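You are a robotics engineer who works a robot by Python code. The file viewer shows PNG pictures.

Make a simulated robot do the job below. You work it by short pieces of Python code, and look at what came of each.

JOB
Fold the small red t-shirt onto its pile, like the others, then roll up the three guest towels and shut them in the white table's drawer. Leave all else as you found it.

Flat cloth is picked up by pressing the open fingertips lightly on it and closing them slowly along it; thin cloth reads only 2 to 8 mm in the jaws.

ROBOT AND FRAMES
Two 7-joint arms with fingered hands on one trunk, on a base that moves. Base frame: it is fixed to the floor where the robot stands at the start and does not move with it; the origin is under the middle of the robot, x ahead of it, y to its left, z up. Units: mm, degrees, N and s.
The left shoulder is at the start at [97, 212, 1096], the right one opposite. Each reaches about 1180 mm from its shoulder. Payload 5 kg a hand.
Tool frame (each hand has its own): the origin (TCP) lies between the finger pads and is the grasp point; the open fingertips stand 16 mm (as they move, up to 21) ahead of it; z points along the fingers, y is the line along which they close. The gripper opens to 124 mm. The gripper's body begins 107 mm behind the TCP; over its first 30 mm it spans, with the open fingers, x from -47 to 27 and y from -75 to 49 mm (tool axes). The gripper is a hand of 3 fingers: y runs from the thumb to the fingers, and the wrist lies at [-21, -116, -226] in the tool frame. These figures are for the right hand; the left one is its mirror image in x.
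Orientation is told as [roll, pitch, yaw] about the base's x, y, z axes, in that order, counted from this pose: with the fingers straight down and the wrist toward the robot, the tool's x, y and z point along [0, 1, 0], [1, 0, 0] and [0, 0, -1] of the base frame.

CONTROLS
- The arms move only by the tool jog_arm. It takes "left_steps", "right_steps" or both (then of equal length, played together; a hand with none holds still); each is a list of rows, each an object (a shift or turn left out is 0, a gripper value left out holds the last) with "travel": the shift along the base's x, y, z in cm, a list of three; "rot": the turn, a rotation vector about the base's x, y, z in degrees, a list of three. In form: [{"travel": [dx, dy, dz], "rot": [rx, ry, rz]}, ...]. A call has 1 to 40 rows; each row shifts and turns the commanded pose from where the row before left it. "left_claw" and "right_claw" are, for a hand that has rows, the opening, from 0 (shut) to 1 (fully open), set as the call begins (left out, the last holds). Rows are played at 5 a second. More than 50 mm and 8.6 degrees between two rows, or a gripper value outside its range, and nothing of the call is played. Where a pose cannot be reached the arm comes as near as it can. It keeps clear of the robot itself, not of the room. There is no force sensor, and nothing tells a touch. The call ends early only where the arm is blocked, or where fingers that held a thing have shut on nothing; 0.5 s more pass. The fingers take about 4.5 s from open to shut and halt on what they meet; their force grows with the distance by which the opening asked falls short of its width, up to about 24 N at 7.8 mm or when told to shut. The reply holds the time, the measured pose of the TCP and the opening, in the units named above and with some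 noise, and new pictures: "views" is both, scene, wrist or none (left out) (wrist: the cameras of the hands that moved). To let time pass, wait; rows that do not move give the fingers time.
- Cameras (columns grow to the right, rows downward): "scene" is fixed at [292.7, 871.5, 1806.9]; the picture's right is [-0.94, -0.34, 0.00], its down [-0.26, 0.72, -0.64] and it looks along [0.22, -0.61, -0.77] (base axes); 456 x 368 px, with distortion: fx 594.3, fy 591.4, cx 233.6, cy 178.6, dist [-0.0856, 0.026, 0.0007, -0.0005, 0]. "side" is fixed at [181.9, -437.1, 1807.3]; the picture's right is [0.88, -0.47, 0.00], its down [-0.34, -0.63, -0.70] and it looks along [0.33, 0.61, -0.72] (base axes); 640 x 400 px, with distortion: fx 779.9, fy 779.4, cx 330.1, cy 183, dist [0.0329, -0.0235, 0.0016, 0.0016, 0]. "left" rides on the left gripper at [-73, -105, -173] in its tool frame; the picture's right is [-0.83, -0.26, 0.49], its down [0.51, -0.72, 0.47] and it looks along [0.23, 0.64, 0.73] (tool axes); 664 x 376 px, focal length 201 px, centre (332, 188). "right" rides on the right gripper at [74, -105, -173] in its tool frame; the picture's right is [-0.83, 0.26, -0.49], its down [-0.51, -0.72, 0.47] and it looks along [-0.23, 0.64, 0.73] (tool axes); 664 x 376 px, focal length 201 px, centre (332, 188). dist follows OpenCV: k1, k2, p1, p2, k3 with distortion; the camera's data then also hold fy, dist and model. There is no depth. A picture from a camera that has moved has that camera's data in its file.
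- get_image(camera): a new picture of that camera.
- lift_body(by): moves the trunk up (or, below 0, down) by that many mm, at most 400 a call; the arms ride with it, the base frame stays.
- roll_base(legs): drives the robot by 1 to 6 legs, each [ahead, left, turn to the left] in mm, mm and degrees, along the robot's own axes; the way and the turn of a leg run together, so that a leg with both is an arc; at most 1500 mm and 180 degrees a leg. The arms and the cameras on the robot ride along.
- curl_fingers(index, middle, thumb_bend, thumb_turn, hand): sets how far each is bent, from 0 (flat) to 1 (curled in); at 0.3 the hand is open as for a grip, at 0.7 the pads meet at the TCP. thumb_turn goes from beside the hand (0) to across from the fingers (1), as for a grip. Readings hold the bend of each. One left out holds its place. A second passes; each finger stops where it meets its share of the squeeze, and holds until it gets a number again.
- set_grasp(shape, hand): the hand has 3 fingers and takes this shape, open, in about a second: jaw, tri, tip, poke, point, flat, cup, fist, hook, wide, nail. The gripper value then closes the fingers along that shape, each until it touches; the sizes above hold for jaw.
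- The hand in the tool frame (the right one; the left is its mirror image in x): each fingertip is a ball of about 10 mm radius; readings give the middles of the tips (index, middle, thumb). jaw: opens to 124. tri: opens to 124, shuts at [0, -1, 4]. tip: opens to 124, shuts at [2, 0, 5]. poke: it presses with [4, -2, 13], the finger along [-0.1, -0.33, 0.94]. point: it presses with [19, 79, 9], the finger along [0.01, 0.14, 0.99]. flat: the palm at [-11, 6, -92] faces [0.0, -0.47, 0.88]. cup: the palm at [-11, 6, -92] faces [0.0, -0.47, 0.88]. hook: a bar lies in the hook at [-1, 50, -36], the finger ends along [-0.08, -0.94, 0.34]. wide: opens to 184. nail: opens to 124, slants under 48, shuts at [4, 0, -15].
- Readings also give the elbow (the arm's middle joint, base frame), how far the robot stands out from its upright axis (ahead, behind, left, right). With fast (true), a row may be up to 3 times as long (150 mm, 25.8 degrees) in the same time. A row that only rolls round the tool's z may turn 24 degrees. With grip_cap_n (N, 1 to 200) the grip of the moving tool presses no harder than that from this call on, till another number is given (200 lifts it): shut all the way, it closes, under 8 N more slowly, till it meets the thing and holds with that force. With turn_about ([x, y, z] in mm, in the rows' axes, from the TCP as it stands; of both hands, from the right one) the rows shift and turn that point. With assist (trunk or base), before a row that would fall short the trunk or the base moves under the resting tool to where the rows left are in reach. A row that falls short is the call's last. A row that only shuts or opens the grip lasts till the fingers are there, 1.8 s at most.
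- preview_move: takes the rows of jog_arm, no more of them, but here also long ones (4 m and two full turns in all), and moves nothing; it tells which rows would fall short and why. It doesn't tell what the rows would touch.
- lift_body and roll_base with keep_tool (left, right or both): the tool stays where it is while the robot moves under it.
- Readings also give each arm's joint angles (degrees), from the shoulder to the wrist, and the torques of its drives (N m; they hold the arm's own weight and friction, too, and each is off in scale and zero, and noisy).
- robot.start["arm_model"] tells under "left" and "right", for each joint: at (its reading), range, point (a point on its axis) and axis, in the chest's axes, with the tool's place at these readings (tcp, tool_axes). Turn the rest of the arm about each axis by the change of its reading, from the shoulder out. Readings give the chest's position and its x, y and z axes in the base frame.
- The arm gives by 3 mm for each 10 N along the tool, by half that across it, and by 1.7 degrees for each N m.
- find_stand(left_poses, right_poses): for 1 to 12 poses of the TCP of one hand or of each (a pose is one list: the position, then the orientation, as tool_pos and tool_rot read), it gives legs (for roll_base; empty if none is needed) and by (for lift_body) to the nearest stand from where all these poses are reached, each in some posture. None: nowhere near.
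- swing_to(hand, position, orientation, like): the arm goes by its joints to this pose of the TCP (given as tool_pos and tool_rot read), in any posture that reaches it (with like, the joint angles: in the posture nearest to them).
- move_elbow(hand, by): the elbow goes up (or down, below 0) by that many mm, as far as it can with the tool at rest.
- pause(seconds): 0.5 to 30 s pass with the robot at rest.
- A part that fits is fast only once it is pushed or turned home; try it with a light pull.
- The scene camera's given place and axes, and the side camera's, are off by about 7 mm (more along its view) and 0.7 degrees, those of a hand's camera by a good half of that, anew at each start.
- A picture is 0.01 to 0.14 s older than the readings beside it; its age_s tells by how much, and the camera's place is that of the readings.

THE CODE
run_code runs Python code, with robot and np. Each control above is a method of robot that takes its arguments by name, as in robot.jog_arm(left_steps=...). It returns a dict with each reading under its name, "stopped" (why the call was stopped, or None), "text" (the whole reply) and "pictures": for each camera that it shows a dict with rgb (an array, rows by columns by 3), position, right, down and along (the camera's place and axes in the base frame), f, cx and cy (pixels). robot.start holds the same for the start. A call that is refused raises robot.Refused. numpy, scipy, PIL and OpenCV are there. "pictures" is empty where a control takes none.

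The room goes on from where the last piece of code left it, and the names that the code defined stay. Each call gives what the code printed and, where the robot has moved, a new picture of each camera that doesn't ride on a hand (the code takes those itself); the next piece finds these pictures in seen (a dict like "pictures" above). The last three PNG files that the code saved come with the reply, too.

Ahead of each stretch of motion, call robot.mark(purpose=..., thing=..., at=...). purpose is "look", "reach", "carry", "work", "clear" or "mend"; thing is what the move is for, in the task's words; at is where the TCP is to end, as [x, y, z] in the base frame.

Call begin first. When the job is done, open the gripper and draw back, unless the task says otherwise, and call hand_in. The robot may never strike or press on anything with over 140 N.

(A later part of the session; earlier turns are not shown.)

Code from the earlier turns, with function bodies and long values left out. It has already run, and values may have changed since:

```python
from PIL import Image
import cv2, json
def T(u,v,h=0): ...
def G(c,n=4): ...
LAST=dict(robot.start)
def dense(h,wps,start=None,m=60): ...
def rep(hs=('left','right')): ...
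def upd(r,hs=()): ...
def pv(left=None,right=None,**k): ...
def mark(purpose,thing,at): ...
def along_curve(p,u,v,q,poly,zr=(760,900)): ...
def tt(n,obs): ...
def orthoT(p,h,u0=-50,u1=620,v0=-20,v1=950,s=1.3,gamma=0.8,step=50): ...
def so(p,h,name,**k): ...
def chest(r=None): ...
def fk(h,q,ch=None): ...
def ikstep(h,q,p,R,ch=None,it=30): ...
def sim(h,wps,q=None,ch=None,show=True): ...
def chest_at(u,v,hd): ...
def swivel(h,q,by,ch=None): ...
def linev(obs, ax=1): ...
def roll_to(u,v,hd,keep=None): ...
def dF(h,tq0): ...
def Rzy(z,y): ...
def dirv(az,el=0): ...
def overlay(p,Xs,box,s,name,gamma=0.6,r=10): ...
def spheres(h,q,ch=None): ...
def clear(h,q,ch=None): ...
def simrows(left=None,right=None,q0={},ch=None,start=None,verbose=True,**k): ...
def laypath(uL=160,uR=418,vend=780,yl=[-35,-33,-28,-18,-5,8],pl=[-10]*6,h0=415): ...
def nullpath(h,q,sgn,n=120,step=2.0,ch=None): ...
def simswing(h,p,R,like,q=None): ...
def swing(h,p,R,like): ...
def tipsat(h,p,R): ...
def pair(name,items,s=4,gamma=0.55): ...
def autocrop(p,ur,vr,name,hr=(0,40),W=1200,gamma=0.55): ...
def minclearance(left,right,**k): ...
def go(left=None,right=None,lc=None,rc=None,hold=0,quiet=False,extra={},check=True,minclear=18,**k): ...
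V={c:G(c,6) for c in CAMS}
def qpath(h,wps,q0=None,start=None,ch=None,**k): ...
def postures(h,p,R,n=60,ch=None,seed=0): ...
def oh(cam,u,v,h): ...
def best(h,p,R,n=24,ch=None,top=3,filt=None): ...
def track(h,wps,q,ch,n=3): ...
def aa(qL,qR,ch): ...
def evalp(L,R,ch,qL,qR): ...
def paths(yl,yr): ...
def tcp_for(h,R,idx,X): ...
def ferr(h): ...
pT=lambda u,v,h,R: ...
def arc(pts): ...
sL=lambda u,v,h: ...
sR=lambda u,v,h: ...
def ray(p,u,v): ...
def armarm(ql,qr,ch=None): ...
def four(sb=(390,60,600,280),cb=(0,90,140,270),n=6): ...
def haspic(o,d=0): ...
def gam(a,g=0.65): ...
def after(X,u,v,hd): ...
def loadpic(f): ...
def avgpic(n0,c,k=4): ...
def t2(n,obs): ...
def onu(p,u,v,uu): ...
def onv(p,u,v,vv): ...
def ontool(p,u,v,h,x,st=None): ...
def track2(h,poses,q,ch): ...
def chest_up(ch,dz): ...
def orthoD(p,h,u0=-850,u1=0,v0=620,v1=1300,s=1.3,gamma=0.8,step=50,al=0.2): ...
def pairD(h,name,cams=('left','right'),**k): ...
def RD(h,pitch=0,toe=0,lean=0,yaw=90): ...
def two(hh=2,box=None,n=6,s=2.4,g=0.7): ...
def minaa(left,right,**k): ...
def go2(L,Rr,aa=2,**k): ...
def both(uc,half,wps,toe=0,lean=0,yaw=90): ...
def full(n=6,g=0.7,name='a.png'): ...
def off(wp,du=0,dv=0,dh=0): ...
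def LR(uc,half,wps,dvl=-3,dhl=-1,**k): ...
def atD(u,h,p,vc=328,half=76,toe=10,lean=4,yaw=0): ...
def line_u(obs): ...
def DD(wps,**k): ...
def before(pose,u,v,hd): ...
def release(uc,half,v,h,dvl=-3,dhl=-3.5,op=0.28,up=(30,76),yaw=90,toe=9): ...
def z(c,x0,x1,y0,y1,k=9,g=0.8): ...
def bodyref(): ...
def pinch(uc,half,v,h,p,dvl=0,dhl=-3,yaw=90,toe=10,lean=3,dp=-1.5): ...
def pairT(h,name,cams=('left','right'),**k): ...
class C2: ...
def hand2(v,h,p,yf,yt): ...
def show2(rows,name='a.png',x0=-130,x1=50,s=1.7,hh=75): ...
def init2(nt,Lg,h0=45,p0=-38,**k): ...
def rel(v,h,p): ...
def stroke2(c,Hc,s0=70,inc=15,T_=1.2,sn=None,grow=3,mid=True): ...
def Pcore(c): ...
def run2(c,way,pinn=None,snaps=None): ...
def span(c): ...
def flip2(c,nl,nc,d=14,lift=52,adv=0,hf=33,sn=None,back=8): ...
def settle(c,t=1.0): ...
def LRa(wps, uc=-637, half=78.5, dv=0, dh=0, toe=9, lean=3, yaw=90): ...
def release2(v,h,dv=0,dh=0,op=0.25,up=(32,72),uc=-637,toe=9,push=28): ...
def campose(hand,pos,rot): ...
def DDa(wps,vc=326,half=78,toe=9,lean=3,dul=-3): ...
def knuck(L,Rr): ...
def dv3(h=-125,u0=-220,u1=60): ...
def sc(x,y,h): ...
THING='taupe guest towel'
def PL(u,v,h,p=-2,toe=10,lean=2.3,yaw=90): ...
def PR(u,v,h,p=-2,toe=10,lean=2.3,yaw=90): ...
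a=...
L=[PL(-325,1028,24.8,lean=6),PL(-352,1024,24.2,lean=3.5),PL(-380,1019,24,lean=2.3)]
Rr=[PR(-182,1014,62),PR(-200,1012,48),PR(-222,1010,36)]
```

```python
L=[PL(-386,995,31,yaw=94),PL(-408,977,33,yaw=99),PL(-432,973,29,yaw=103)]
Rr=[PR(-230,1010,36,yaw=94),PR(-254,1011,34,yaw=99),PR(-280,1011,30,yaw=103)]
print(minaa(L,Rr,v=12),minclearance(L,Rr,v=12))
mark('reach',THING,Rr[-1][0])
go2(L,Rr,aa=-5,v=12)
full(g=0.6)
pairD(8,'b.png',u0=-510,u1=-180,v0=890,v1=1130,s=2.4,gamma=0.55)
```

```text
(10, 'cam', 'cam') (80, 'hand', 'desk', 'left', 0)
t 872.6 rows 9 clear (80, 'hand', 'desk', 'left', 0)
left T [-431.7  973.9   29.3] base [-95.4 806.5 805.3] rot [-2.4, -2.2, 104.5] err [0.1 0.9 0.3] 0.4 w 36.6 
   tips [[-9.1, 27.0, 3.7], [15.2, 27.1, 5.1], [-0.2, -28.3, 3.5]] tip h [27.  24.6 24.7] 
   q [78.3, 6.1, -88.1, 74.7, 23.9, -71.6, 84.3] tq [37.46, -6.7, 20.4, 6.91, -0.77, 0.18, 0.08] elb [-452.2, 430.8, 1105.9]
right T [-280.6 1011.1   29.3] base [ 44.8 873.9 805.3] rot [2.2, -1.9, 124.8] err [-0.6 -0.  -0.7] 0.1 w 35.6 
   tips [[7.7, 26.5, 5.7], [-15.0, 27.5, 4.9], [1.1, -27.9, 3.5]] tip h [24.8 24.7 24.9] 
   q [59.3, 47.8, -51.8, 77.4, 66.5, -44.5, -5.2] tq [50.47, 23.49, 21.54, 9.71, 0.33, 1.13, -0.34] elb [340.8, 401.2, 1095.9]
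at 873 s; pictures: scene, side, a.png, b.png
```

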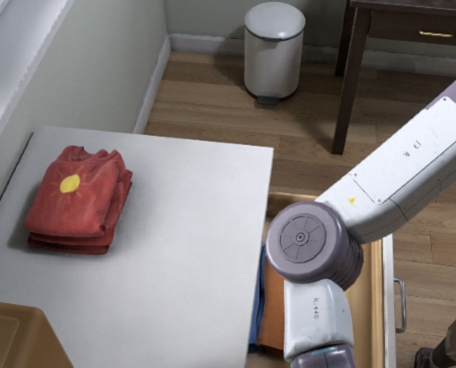

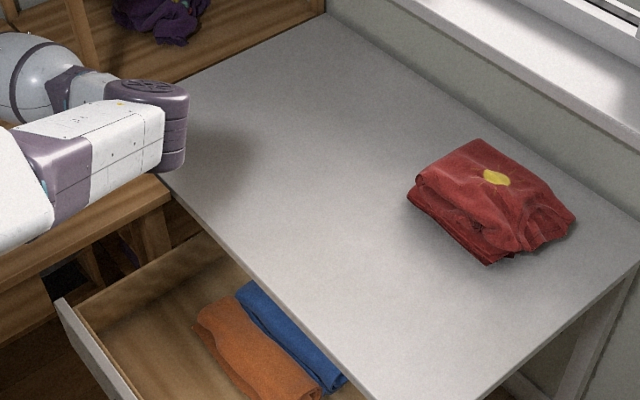

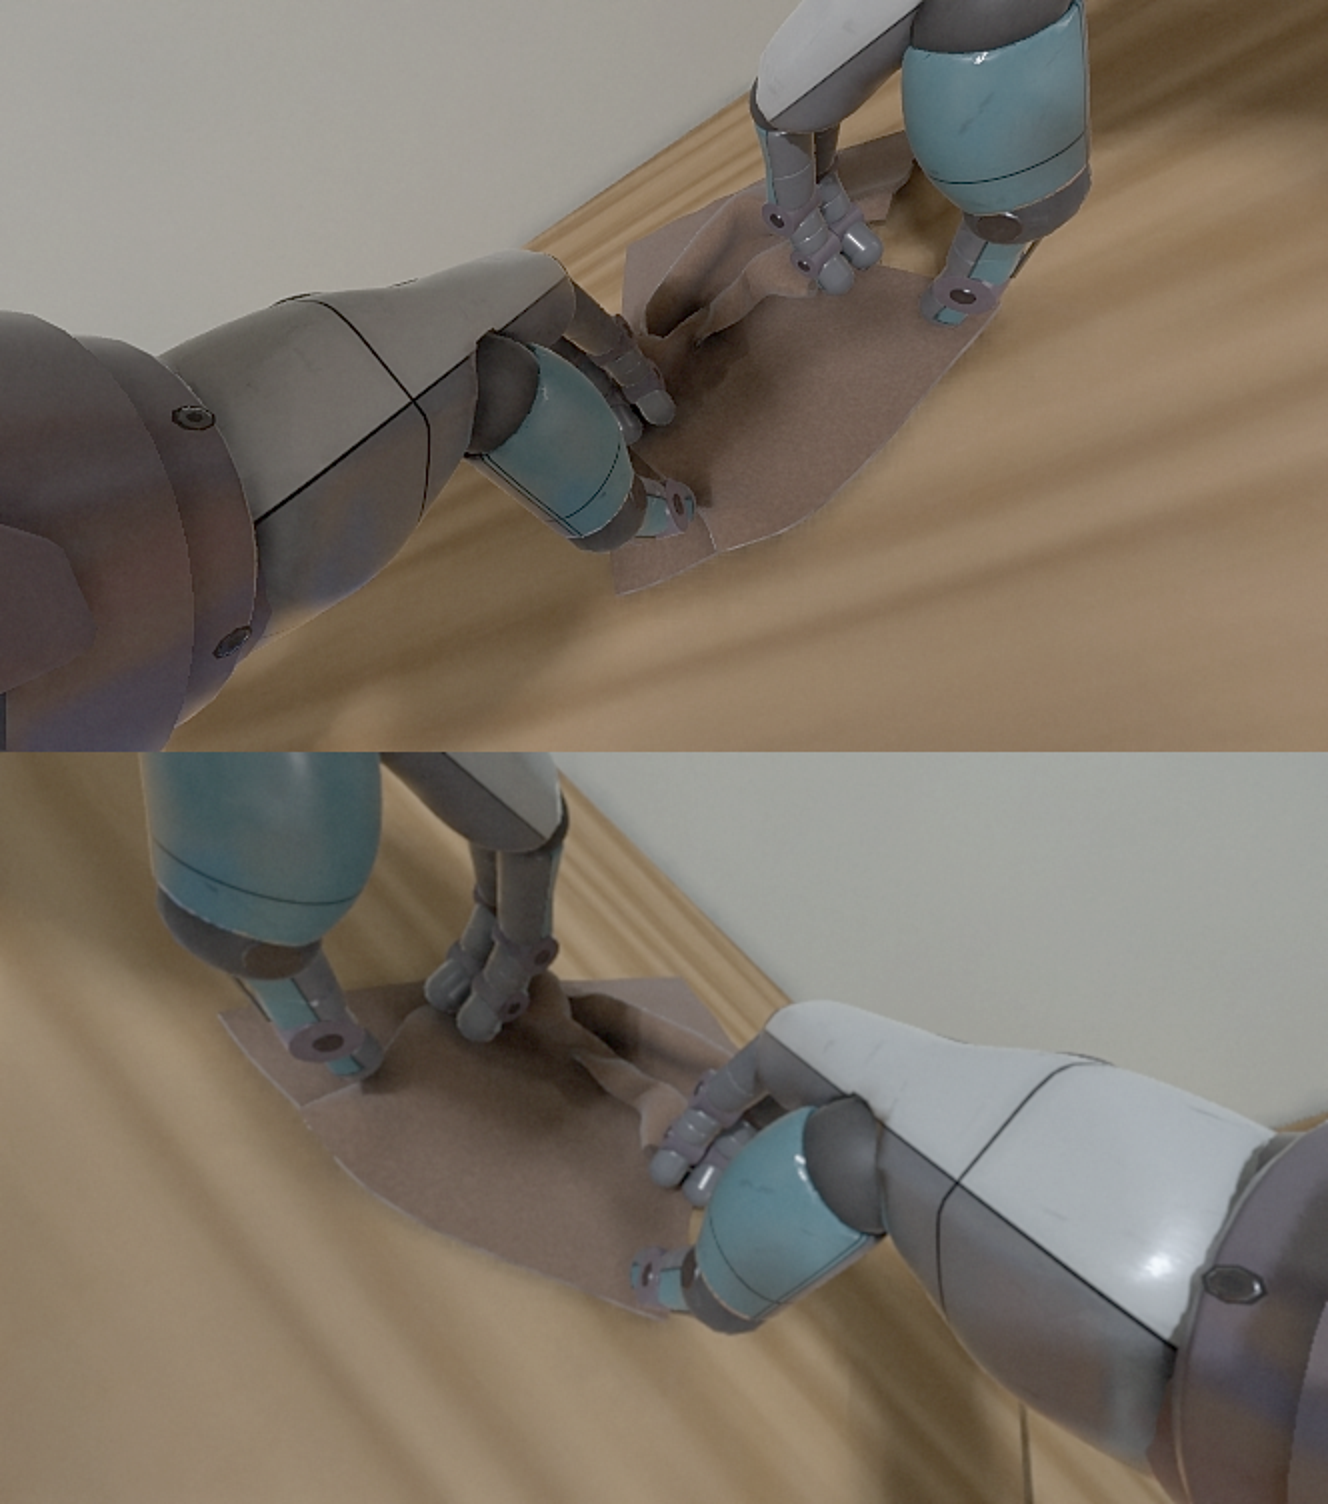

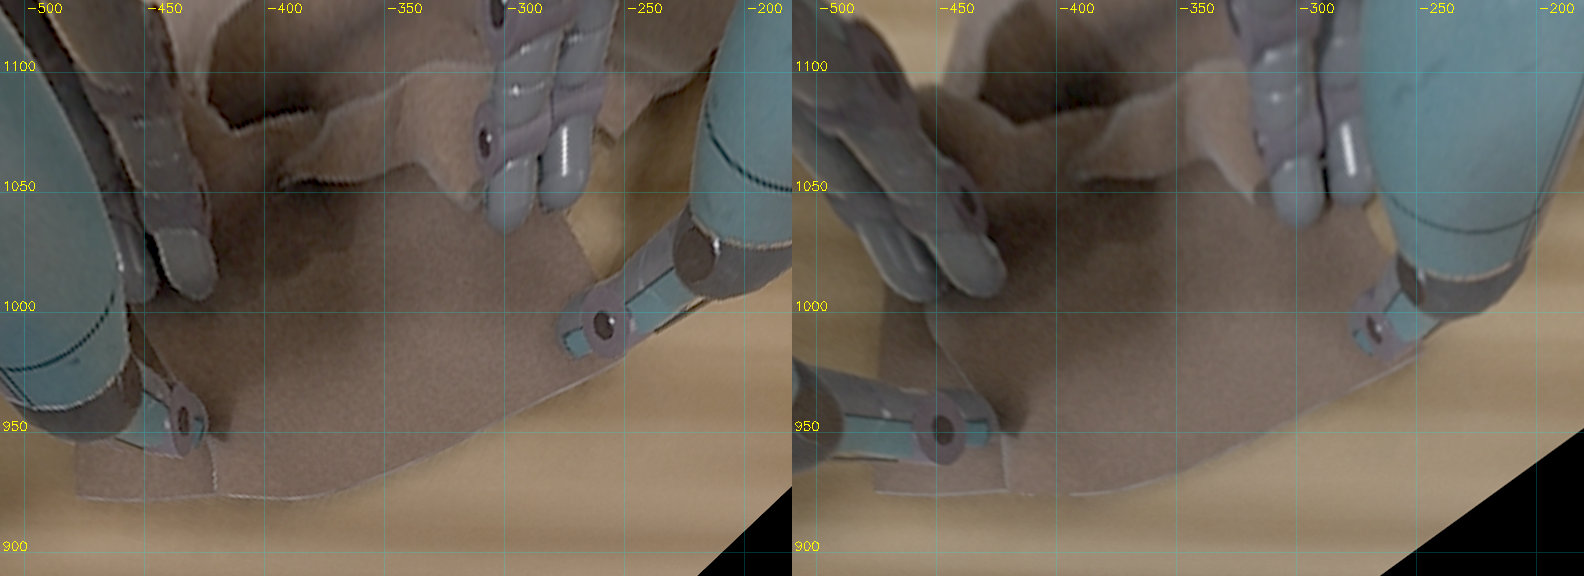

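```python
L=[PL(-431,972,42,yaw=103,lean=7),PL(-431,972,44,yaw=103,lean=9.5),PL(-431,972,44,yaw=103,lean=9.5)]
Rr=[PR(-290,1004,29,yaw=104),PR(-300,1005,26,yaw=105),PR(-301,1007,20.5,yaw=105)]
print(minaa(L,Rr,v=8),minclearance(L,Rr,v=8))
mark('reach',THING,Rr[-1][0])
go2(L,Rr,aa=-5,v=8,ease=False)
L=[PL(-431,972,42,yaw=101,lean=2.3)]
Rr=[PR(-275,1012,20.5,yaw=101)]
mark('work',THING,Rr[-1][0])
go2(L,Rr,aa=-5,v=8)
full(g=0.6)
pairD(8,'b.png',u0=-510,u1=-180,v0=890,v1=1130,s=2.4,gamma=0.55)
```

```text
(11, 'cam', 'cam') (74, 'hand', 'desk', 'right', 5)
t 873.9 rows 4 clear (74, 'hand', 'desk', 'right', 3)
left T [-431.1  971.8   44.4] base [-94.4 804.6 820.4] rot [-9.7, -1.9, 105.0] err [-0.  -0.2  0.4] 0.3 w 36.6 
   tips [[-9.1, 27.0, 3.7], [15.2, 27.1, 5.1], [-0.2, -28.3, 3.5]] tip h [43.2 37.7 40. ] 
   q [77.4, 9.4, -86.1, 78.7, 24.0, -67.4, 87.4] tq [37.34, -5.83, 21.15, 7.65, -0.56, 0.55, 0.15] elb [-479.0, 421.0, 1101.9]
right T [-300.7 1007.5   23.5] base [ 25.9 866.3 799.5] rot [2.1, -1.8, 126.6] err [0.2 0.6 3. ] 0.4 w 36.0 
   tips [[7.7, 26.5, 5.7], [-15.0, 27.5, 4.9], [-0.1, -29.2, 3.2]] tip h [18.9 18.9 19.4] 
   q [59.0, 46.8, -52.3, 78.0, 65.9, -44.6, -5.6] tq [43.63, 18.98, 16.67, 9.69, 0.31, 0.91, -0.21] elb [334.1, 403.1, 1091.0]
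t 875.4 rows 5 clear (74, 'hand', 'desk', 'right', 0)
left T [-430.7  972.2   42.6] base [-94.1 805.  818.6] rot [-2.6, -1.8, 103.0] err [0.3 0.2 0.6] 0.4 w 36.6 
   tips [[-9.1, 27.0, 3.7], [15.2, 27.1, 5.1], [-0.2, -28.3, 3.5]] tip h [40.2 37.7 38.2] 
   q [79.1, 6.7, -87.9, 76.0, 25.2, -71.4, 82.9] tq [37.64, -5.69, 20.86, 7.35, -0.82, 0.31, 0.11] elb [-458.0, 433.0, 1113.1]
right T [-277.2 1012.8   24. ] base [ 47.8 876.3 800. ] rot [2.2, -2.1, 122.9] err [-2.3  0.4  3.5] 0.2 w 34.1 
   tips [[9.2, 27.0, 5.5], [-15.0, 27.5, 4.9], [-0.8, -27.8, 2.2]] tip h [19.9 19.5 20.8] 
   q [58.6, 47.5, -51.4, 76.9, 64.8, -43.9, -3.1] tq [42.95, 25.85, 17.86, 7.73, -0.4, 0.32, -0.46] elb [339.0, 400.1, 1092.0]
at 876 s; pictures: scene, side, a.png, b.png
```

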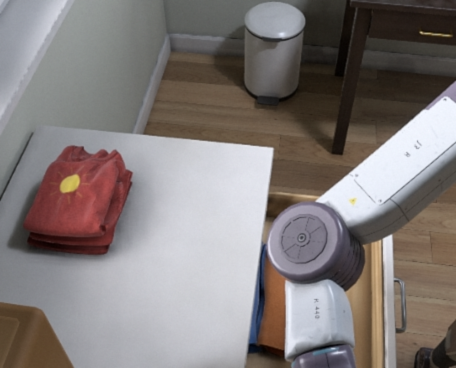

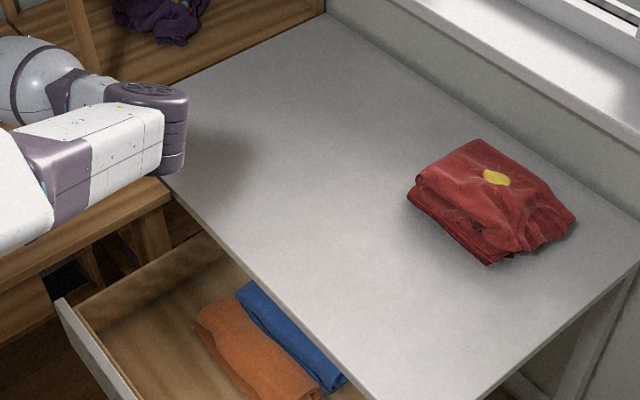

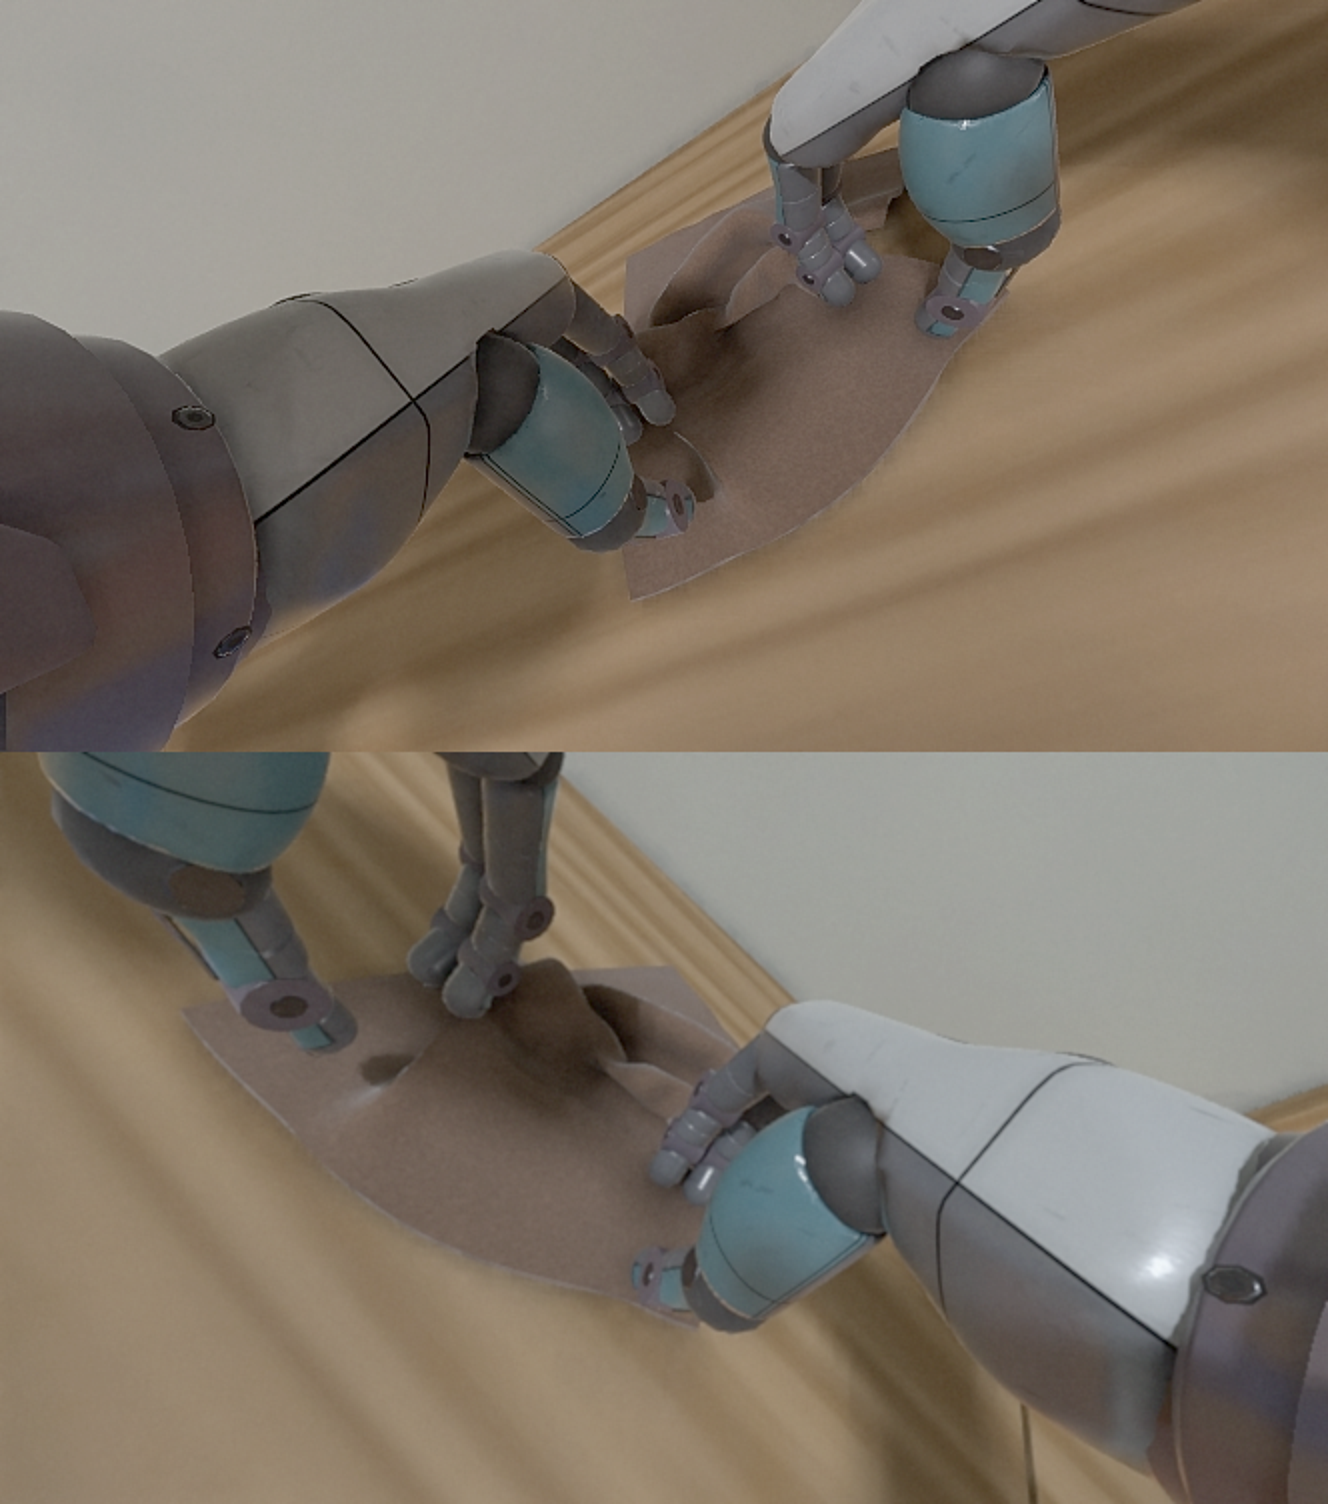

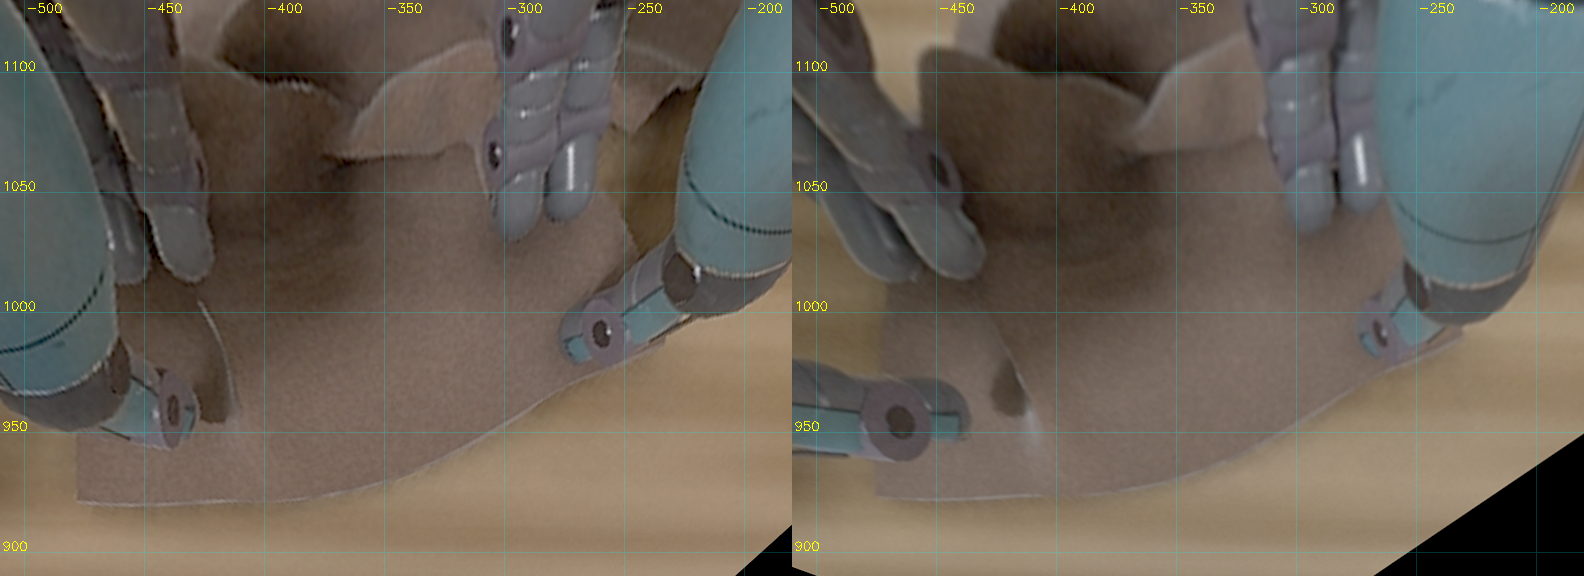

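```python
L=[PL(-433,972,37,yaw=102),PL(-435,972,28,yaw=103),PL(-435,972,19,yaw=103)]
Rr=[PR(-279,1013,26.5,yaw=102),PR(-287,1017,26.5,yaw=104),PR(-288,1018,21,yaw=104)]
print(minaa(L,Rr,v=6),minclearance(L,Rr,v=6))
mark('reach',THING,Rr[-1][0])
go2(L,Rr,aa=-5,v=6)
full(g=0.6)
pairD(8,'b.png',u0=-510,u1=-180,v0=890,v1=1130,s=2.4,gamma=0.55)
```

```text
(10, 'cam', 'cam') (73, 'hand', 'desk', 'left', 5)
t 877.3 rows 6 clear (73, 'hand', 'desk', 'left', 5)
left T [-435.2  972.5   21.3] base [-98.6 804.4 797.3] rot [-2.5, -1.9, 105.0] err [-0.3  0.4  2.3] 0.3 w 35.0 
   tips [[-8.9, 27.4, 4.8], [15.2, 27.1, 5.1], [-0.2, -28.3, 3.5]] tip h [17.8 16.4 16.9] 
   q [78.1, 6.2, -88.8, 74.1, 24.0, -71.0, 85.0] tq [35.73, -5.56, 18.73, 6.71, -0.52, 0.19, 0.09] elb [-453.1, 429.9, 1105.0]
right T [-289.1 1018.7   23.2] base [ 34.9 879.6 799.2] rot [2.1, -2.0, 125.9] err [-1.3  0.5  2.2] 0.2 w 29.4 
   tips [[7.9, 23.8, 5.0], [-14.5, 23.8, 3.8], [0.1, -23.3, 2.6]] tip h [19.3 19.7 19.8] 
   q [59.6, 46.1, -51.7, 75.3, 67.1, -44.5, -7.7] tq [46.65, 21.17, 17.31, 9.74, 0.06, 0.69, -0.31] elb [328.0, 407.0, 1090.0]
at 877 s; pictures: scene, side, a.png, b.png
```

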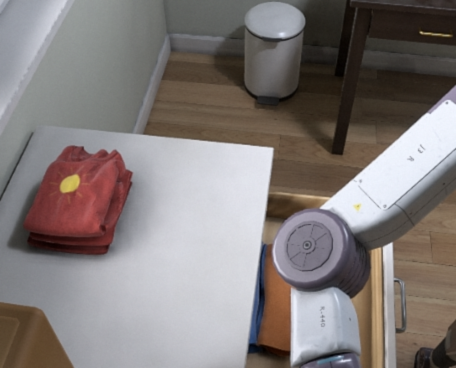

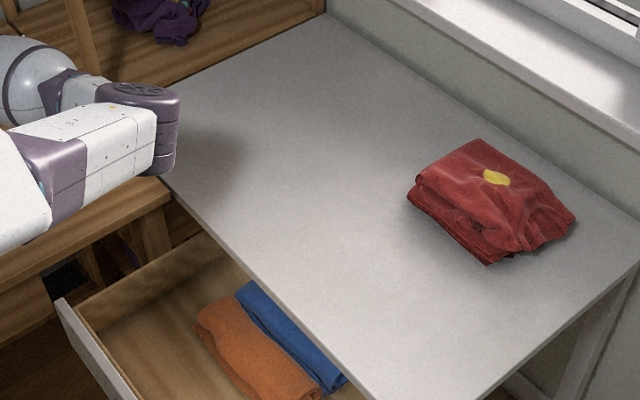

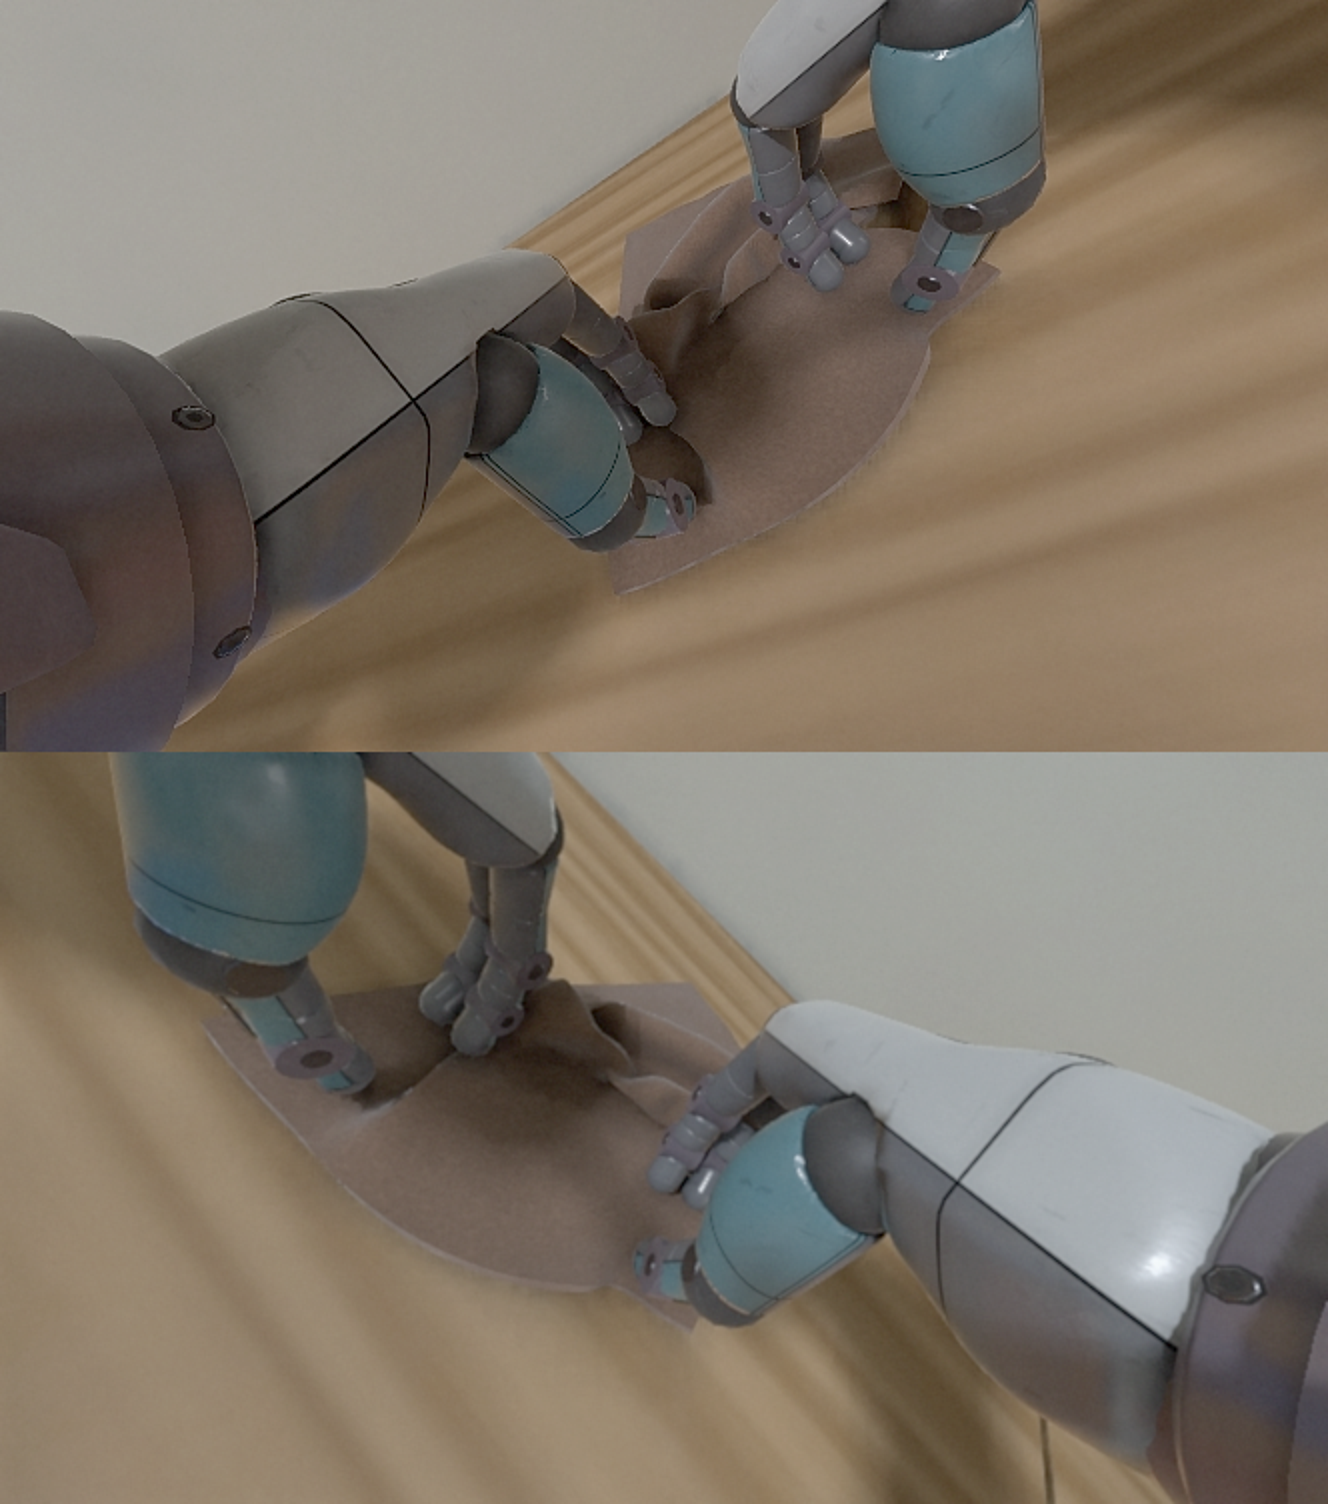

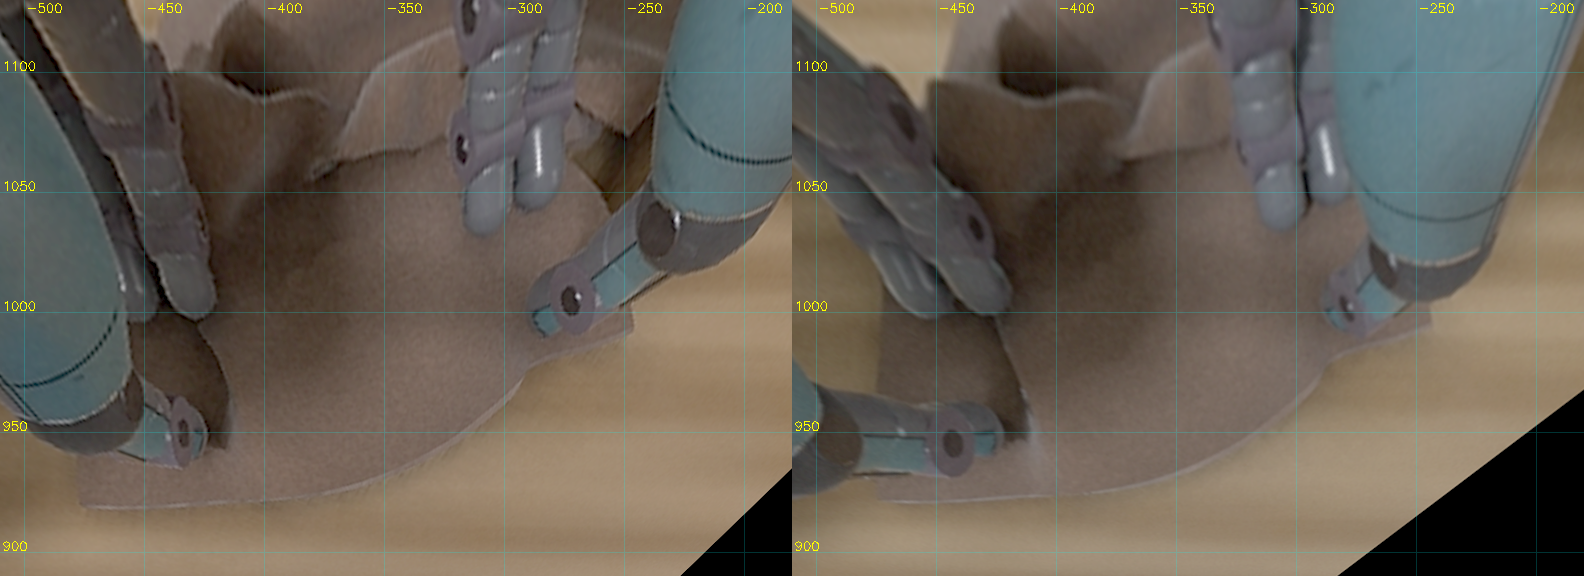

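```python
Rr=[PR(-288,1018,31,yaw=104),PR(-290,1025,32,yaw=104)]
mark('reach',THING,Rr[-1][0])
go2(None,Rr,aa=-5,v=7,rc=0.285)
full(g=0.6)
pairD(9,'b.png',u0=-510,u1=-180,v0=890,v1=1130,s=2.4,gamma=0.55)
print(LAST['text'])
```

```text
t 878.6 rows 4 clear (79, 'hand', 'desk', 'right', 0)
right T [-290.8 1025.3   31.6] base [ 31.9 885.7 807.6] rot [2.1, -2.0, 125.9] err [-0.9  0.1 -0.4] 0.2 w 33.2 
   tips [[8.0, 26.7, 4.9], [-14.8, 27.3, 6.0], [0.2, -27.4, 4.1]] tip h [27.9 26.  26.6] 
   q [60.9, 46.0, -52.6, 75.0, 67.6, -44.9, -7.3] tq [52.81, 21.89, 21.12, 11.26, 0.2, 1.18, -0.21] elb [327.2, 413.0, 1095.1]
time: 878.6
left_tool_pos: [-98.2, 804.4, 797.0]
left_tool_rot: [-2.5, -1.9, 105.0]
left_width: 35.0
left_shape: jaw
left_bend: [0.59, 0.59, 0.59, 1.0]
left_fingertips: [[-8.9, 27.4, 4.8], [15.2, 27.1, 5.1], [0.1, -28.3, 3.6]]
left_joint angles: [78.1, 6.1, -88.8, 74.2, 23.9, -71.0, 85.1]
left_joint torques: [35.76, -5.11, 18.93, 6.33, -0.42, 0.19, 0.01]
left_elbow: [-453.1, 430.1, 1103.9]
right_tool_pos: [31.9, 885.7, 807.6]
right_tool_rot: [2.1, -2.0, 125.9]
right_width: 33.2
right_shape: jaw
right_bend: [0.59, 0.59, 0.6, 1.0]
right_fingertips: [[8.0, 26.7, 4.9], [-14.8, 27.3, 6.0], [0.2, -27.4, 4.1]]
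right_joint angles: [60.9, 46.0, -52.6, 75.0, 67.6, -44.9, -7.3]
right_joint torques: [52.81, 21.89, 21.12, 11.26, 0.2, 1.18, -0.21]
right_elbow: [327.2, 413.0, 1095.1]
right joints allow a turn about the tool's z of: [70.0, -80.0]
trunk travel left (down, up): [-518.0, 46.0]
robot x, y, heading: [-144.8, 15.5, 100.7]
stands out: [900.0, 260.0, 300.0, 630.0]
chest position: [-148.6, 37.8, 1338.9]
chest axes: [[-0.1759, 0.9418, -0.2864], [-0.983, -0.1836, -0.0001], [-0.0527, 0.2815, 0.9581]]
at 879 s; pictures: scene, side, a.png, b.png
```

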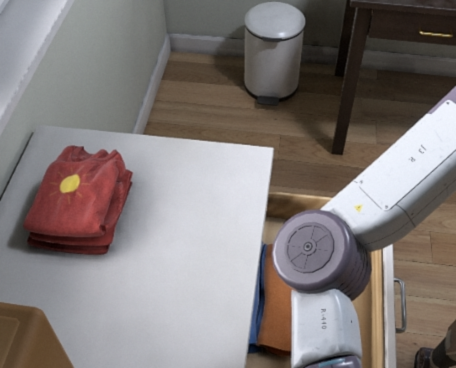

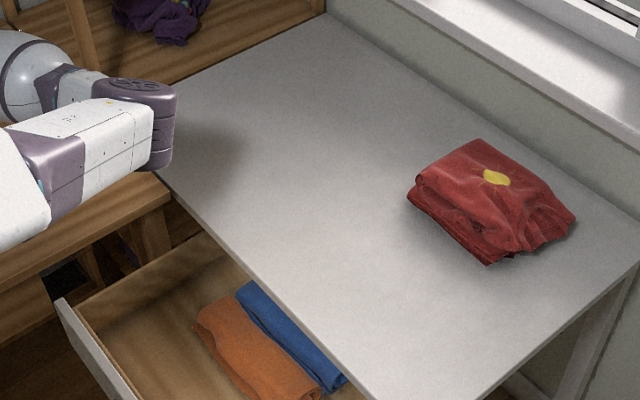

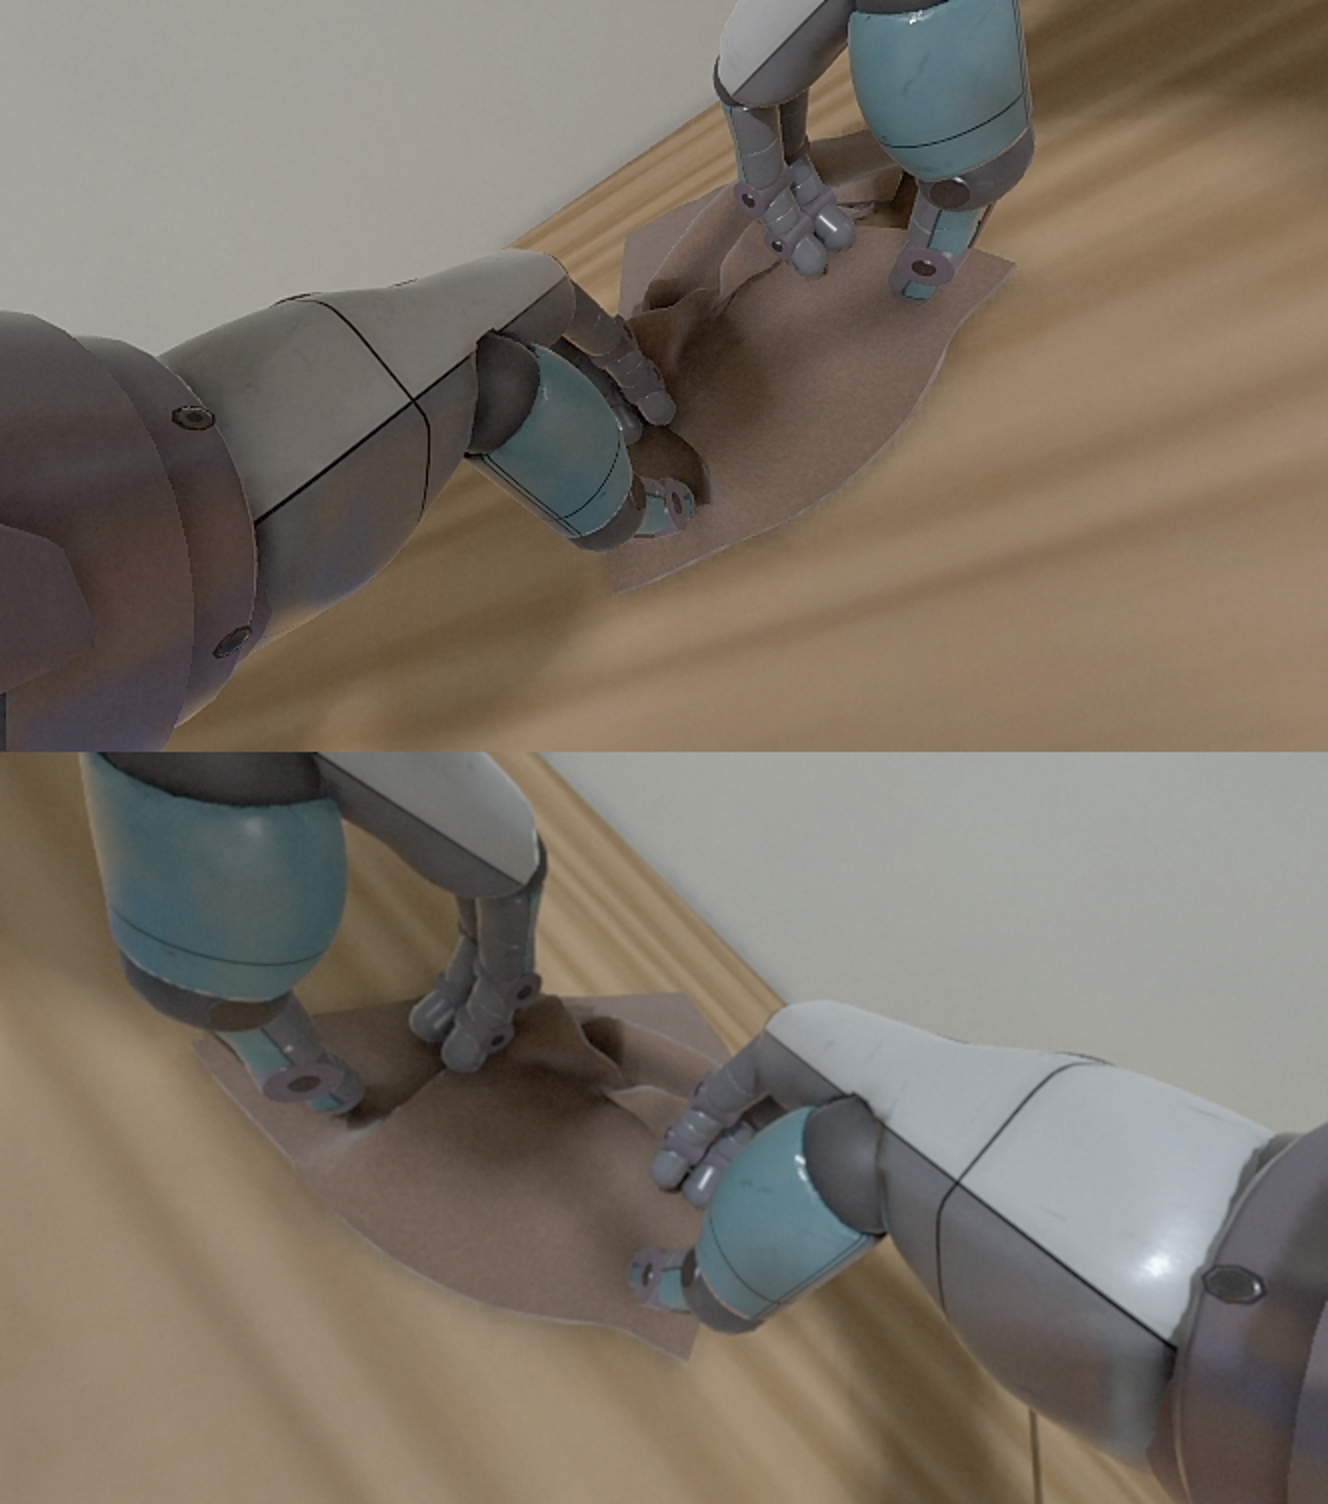

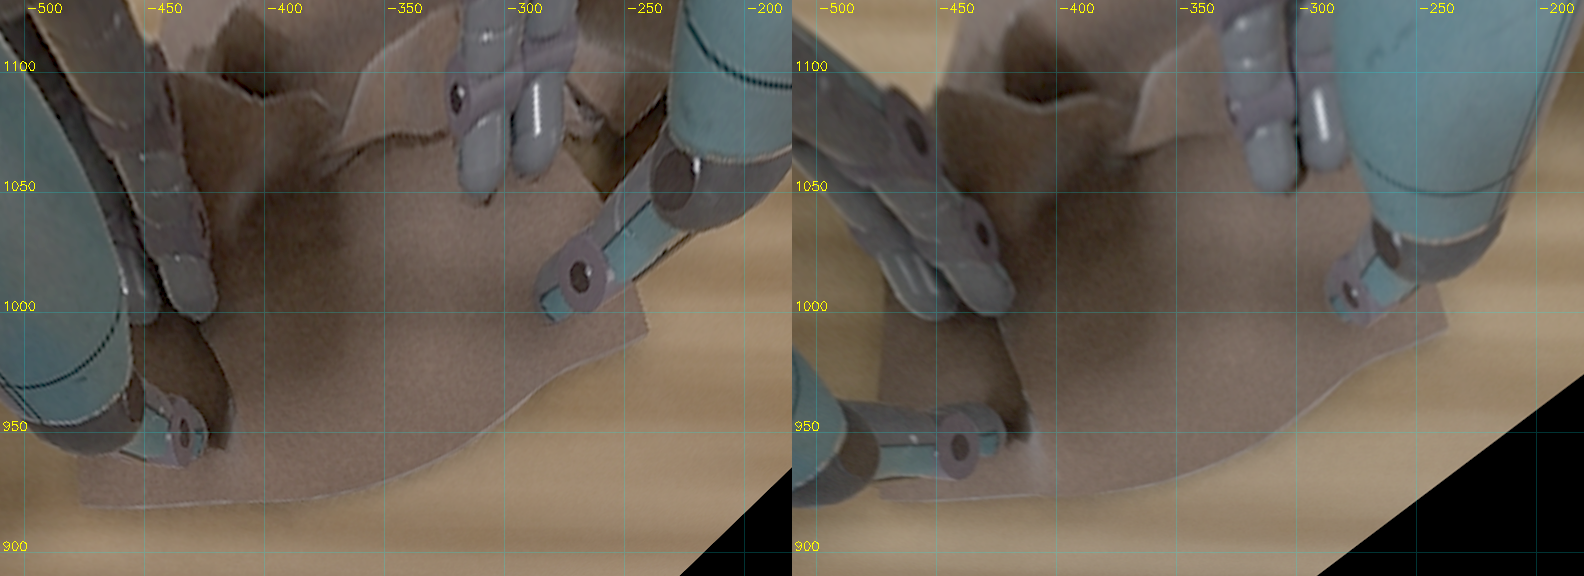

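```python
L=[PL(-435,972,18.6,yaw=103),PL(-435,972,18.3,yaw=103)]
Rr=[PR(-293,1023,25,yaw=104),PR(-293,1023,20.8,yaw=104)]
mark('reach',THING,Rr[-1][0])
go2(L,Rr,aa=-8,v=6,n=3,quiet=True)
L=[PL(-435,972,18.4,yaw=103)];Rr=[PR(-293,1023,20.9,yaw=104)]
go2(L,Rr,aa=-8,n=2,hold=5,lc=0,rc=0)
full(g=0.6)
pairD(9,'b.png',u0=-510,u1=-180,v0=890,v1=1130,s=2.4,gamma=0.55)
```

```text
t 882.9 rows 7 clear (72, 'hand', 'desk', 'left', 0)
left T [-433.8  971.8   21.7] base [-97.1 804.  797.7] rot [-2.6, -1.9, 104.9] err [1.2 0.  3.3] 0.3 w 0.0 
   tips [[-4.8, 7.6, 6.4], [15.2, 3.8, 5.0], [0.4, -13.8, 5.3]] tip h [15.8 16.1 15.9] 
   q [78.1, 6.1, -88.7, 74.2, 24.0, -70.9, 85.0] tq [34.41, -3.85, 17.59, 5.04, -0.52, -0.31, -0.01] elb [-451.9, 430.2, 1104.2]
right T [-292.8 1023.6   24.4] base [ 30.3 883.6 800.4] rot [2.0, -2.0, 125.9] err [0.1 0.6 3.5] 0.3 w 0.0 
   tips [[11.7, 3.6, 6.0], [-14.6, 5.1, 4.7], [1.0, -15.9, 4.2]] tip h [18.9 19.4 19.7] 
   q [60.5, 45.6, -52.6, 74.7, 67.1, -44.4, -7.4] tq [44.96, 21.13, 16.17, 9.73, 0.25, 0.43, -0.21] elb [325.1, 412.1, 1092.0]
at 883 s; pictures: scene, side, a.png, b.png
```

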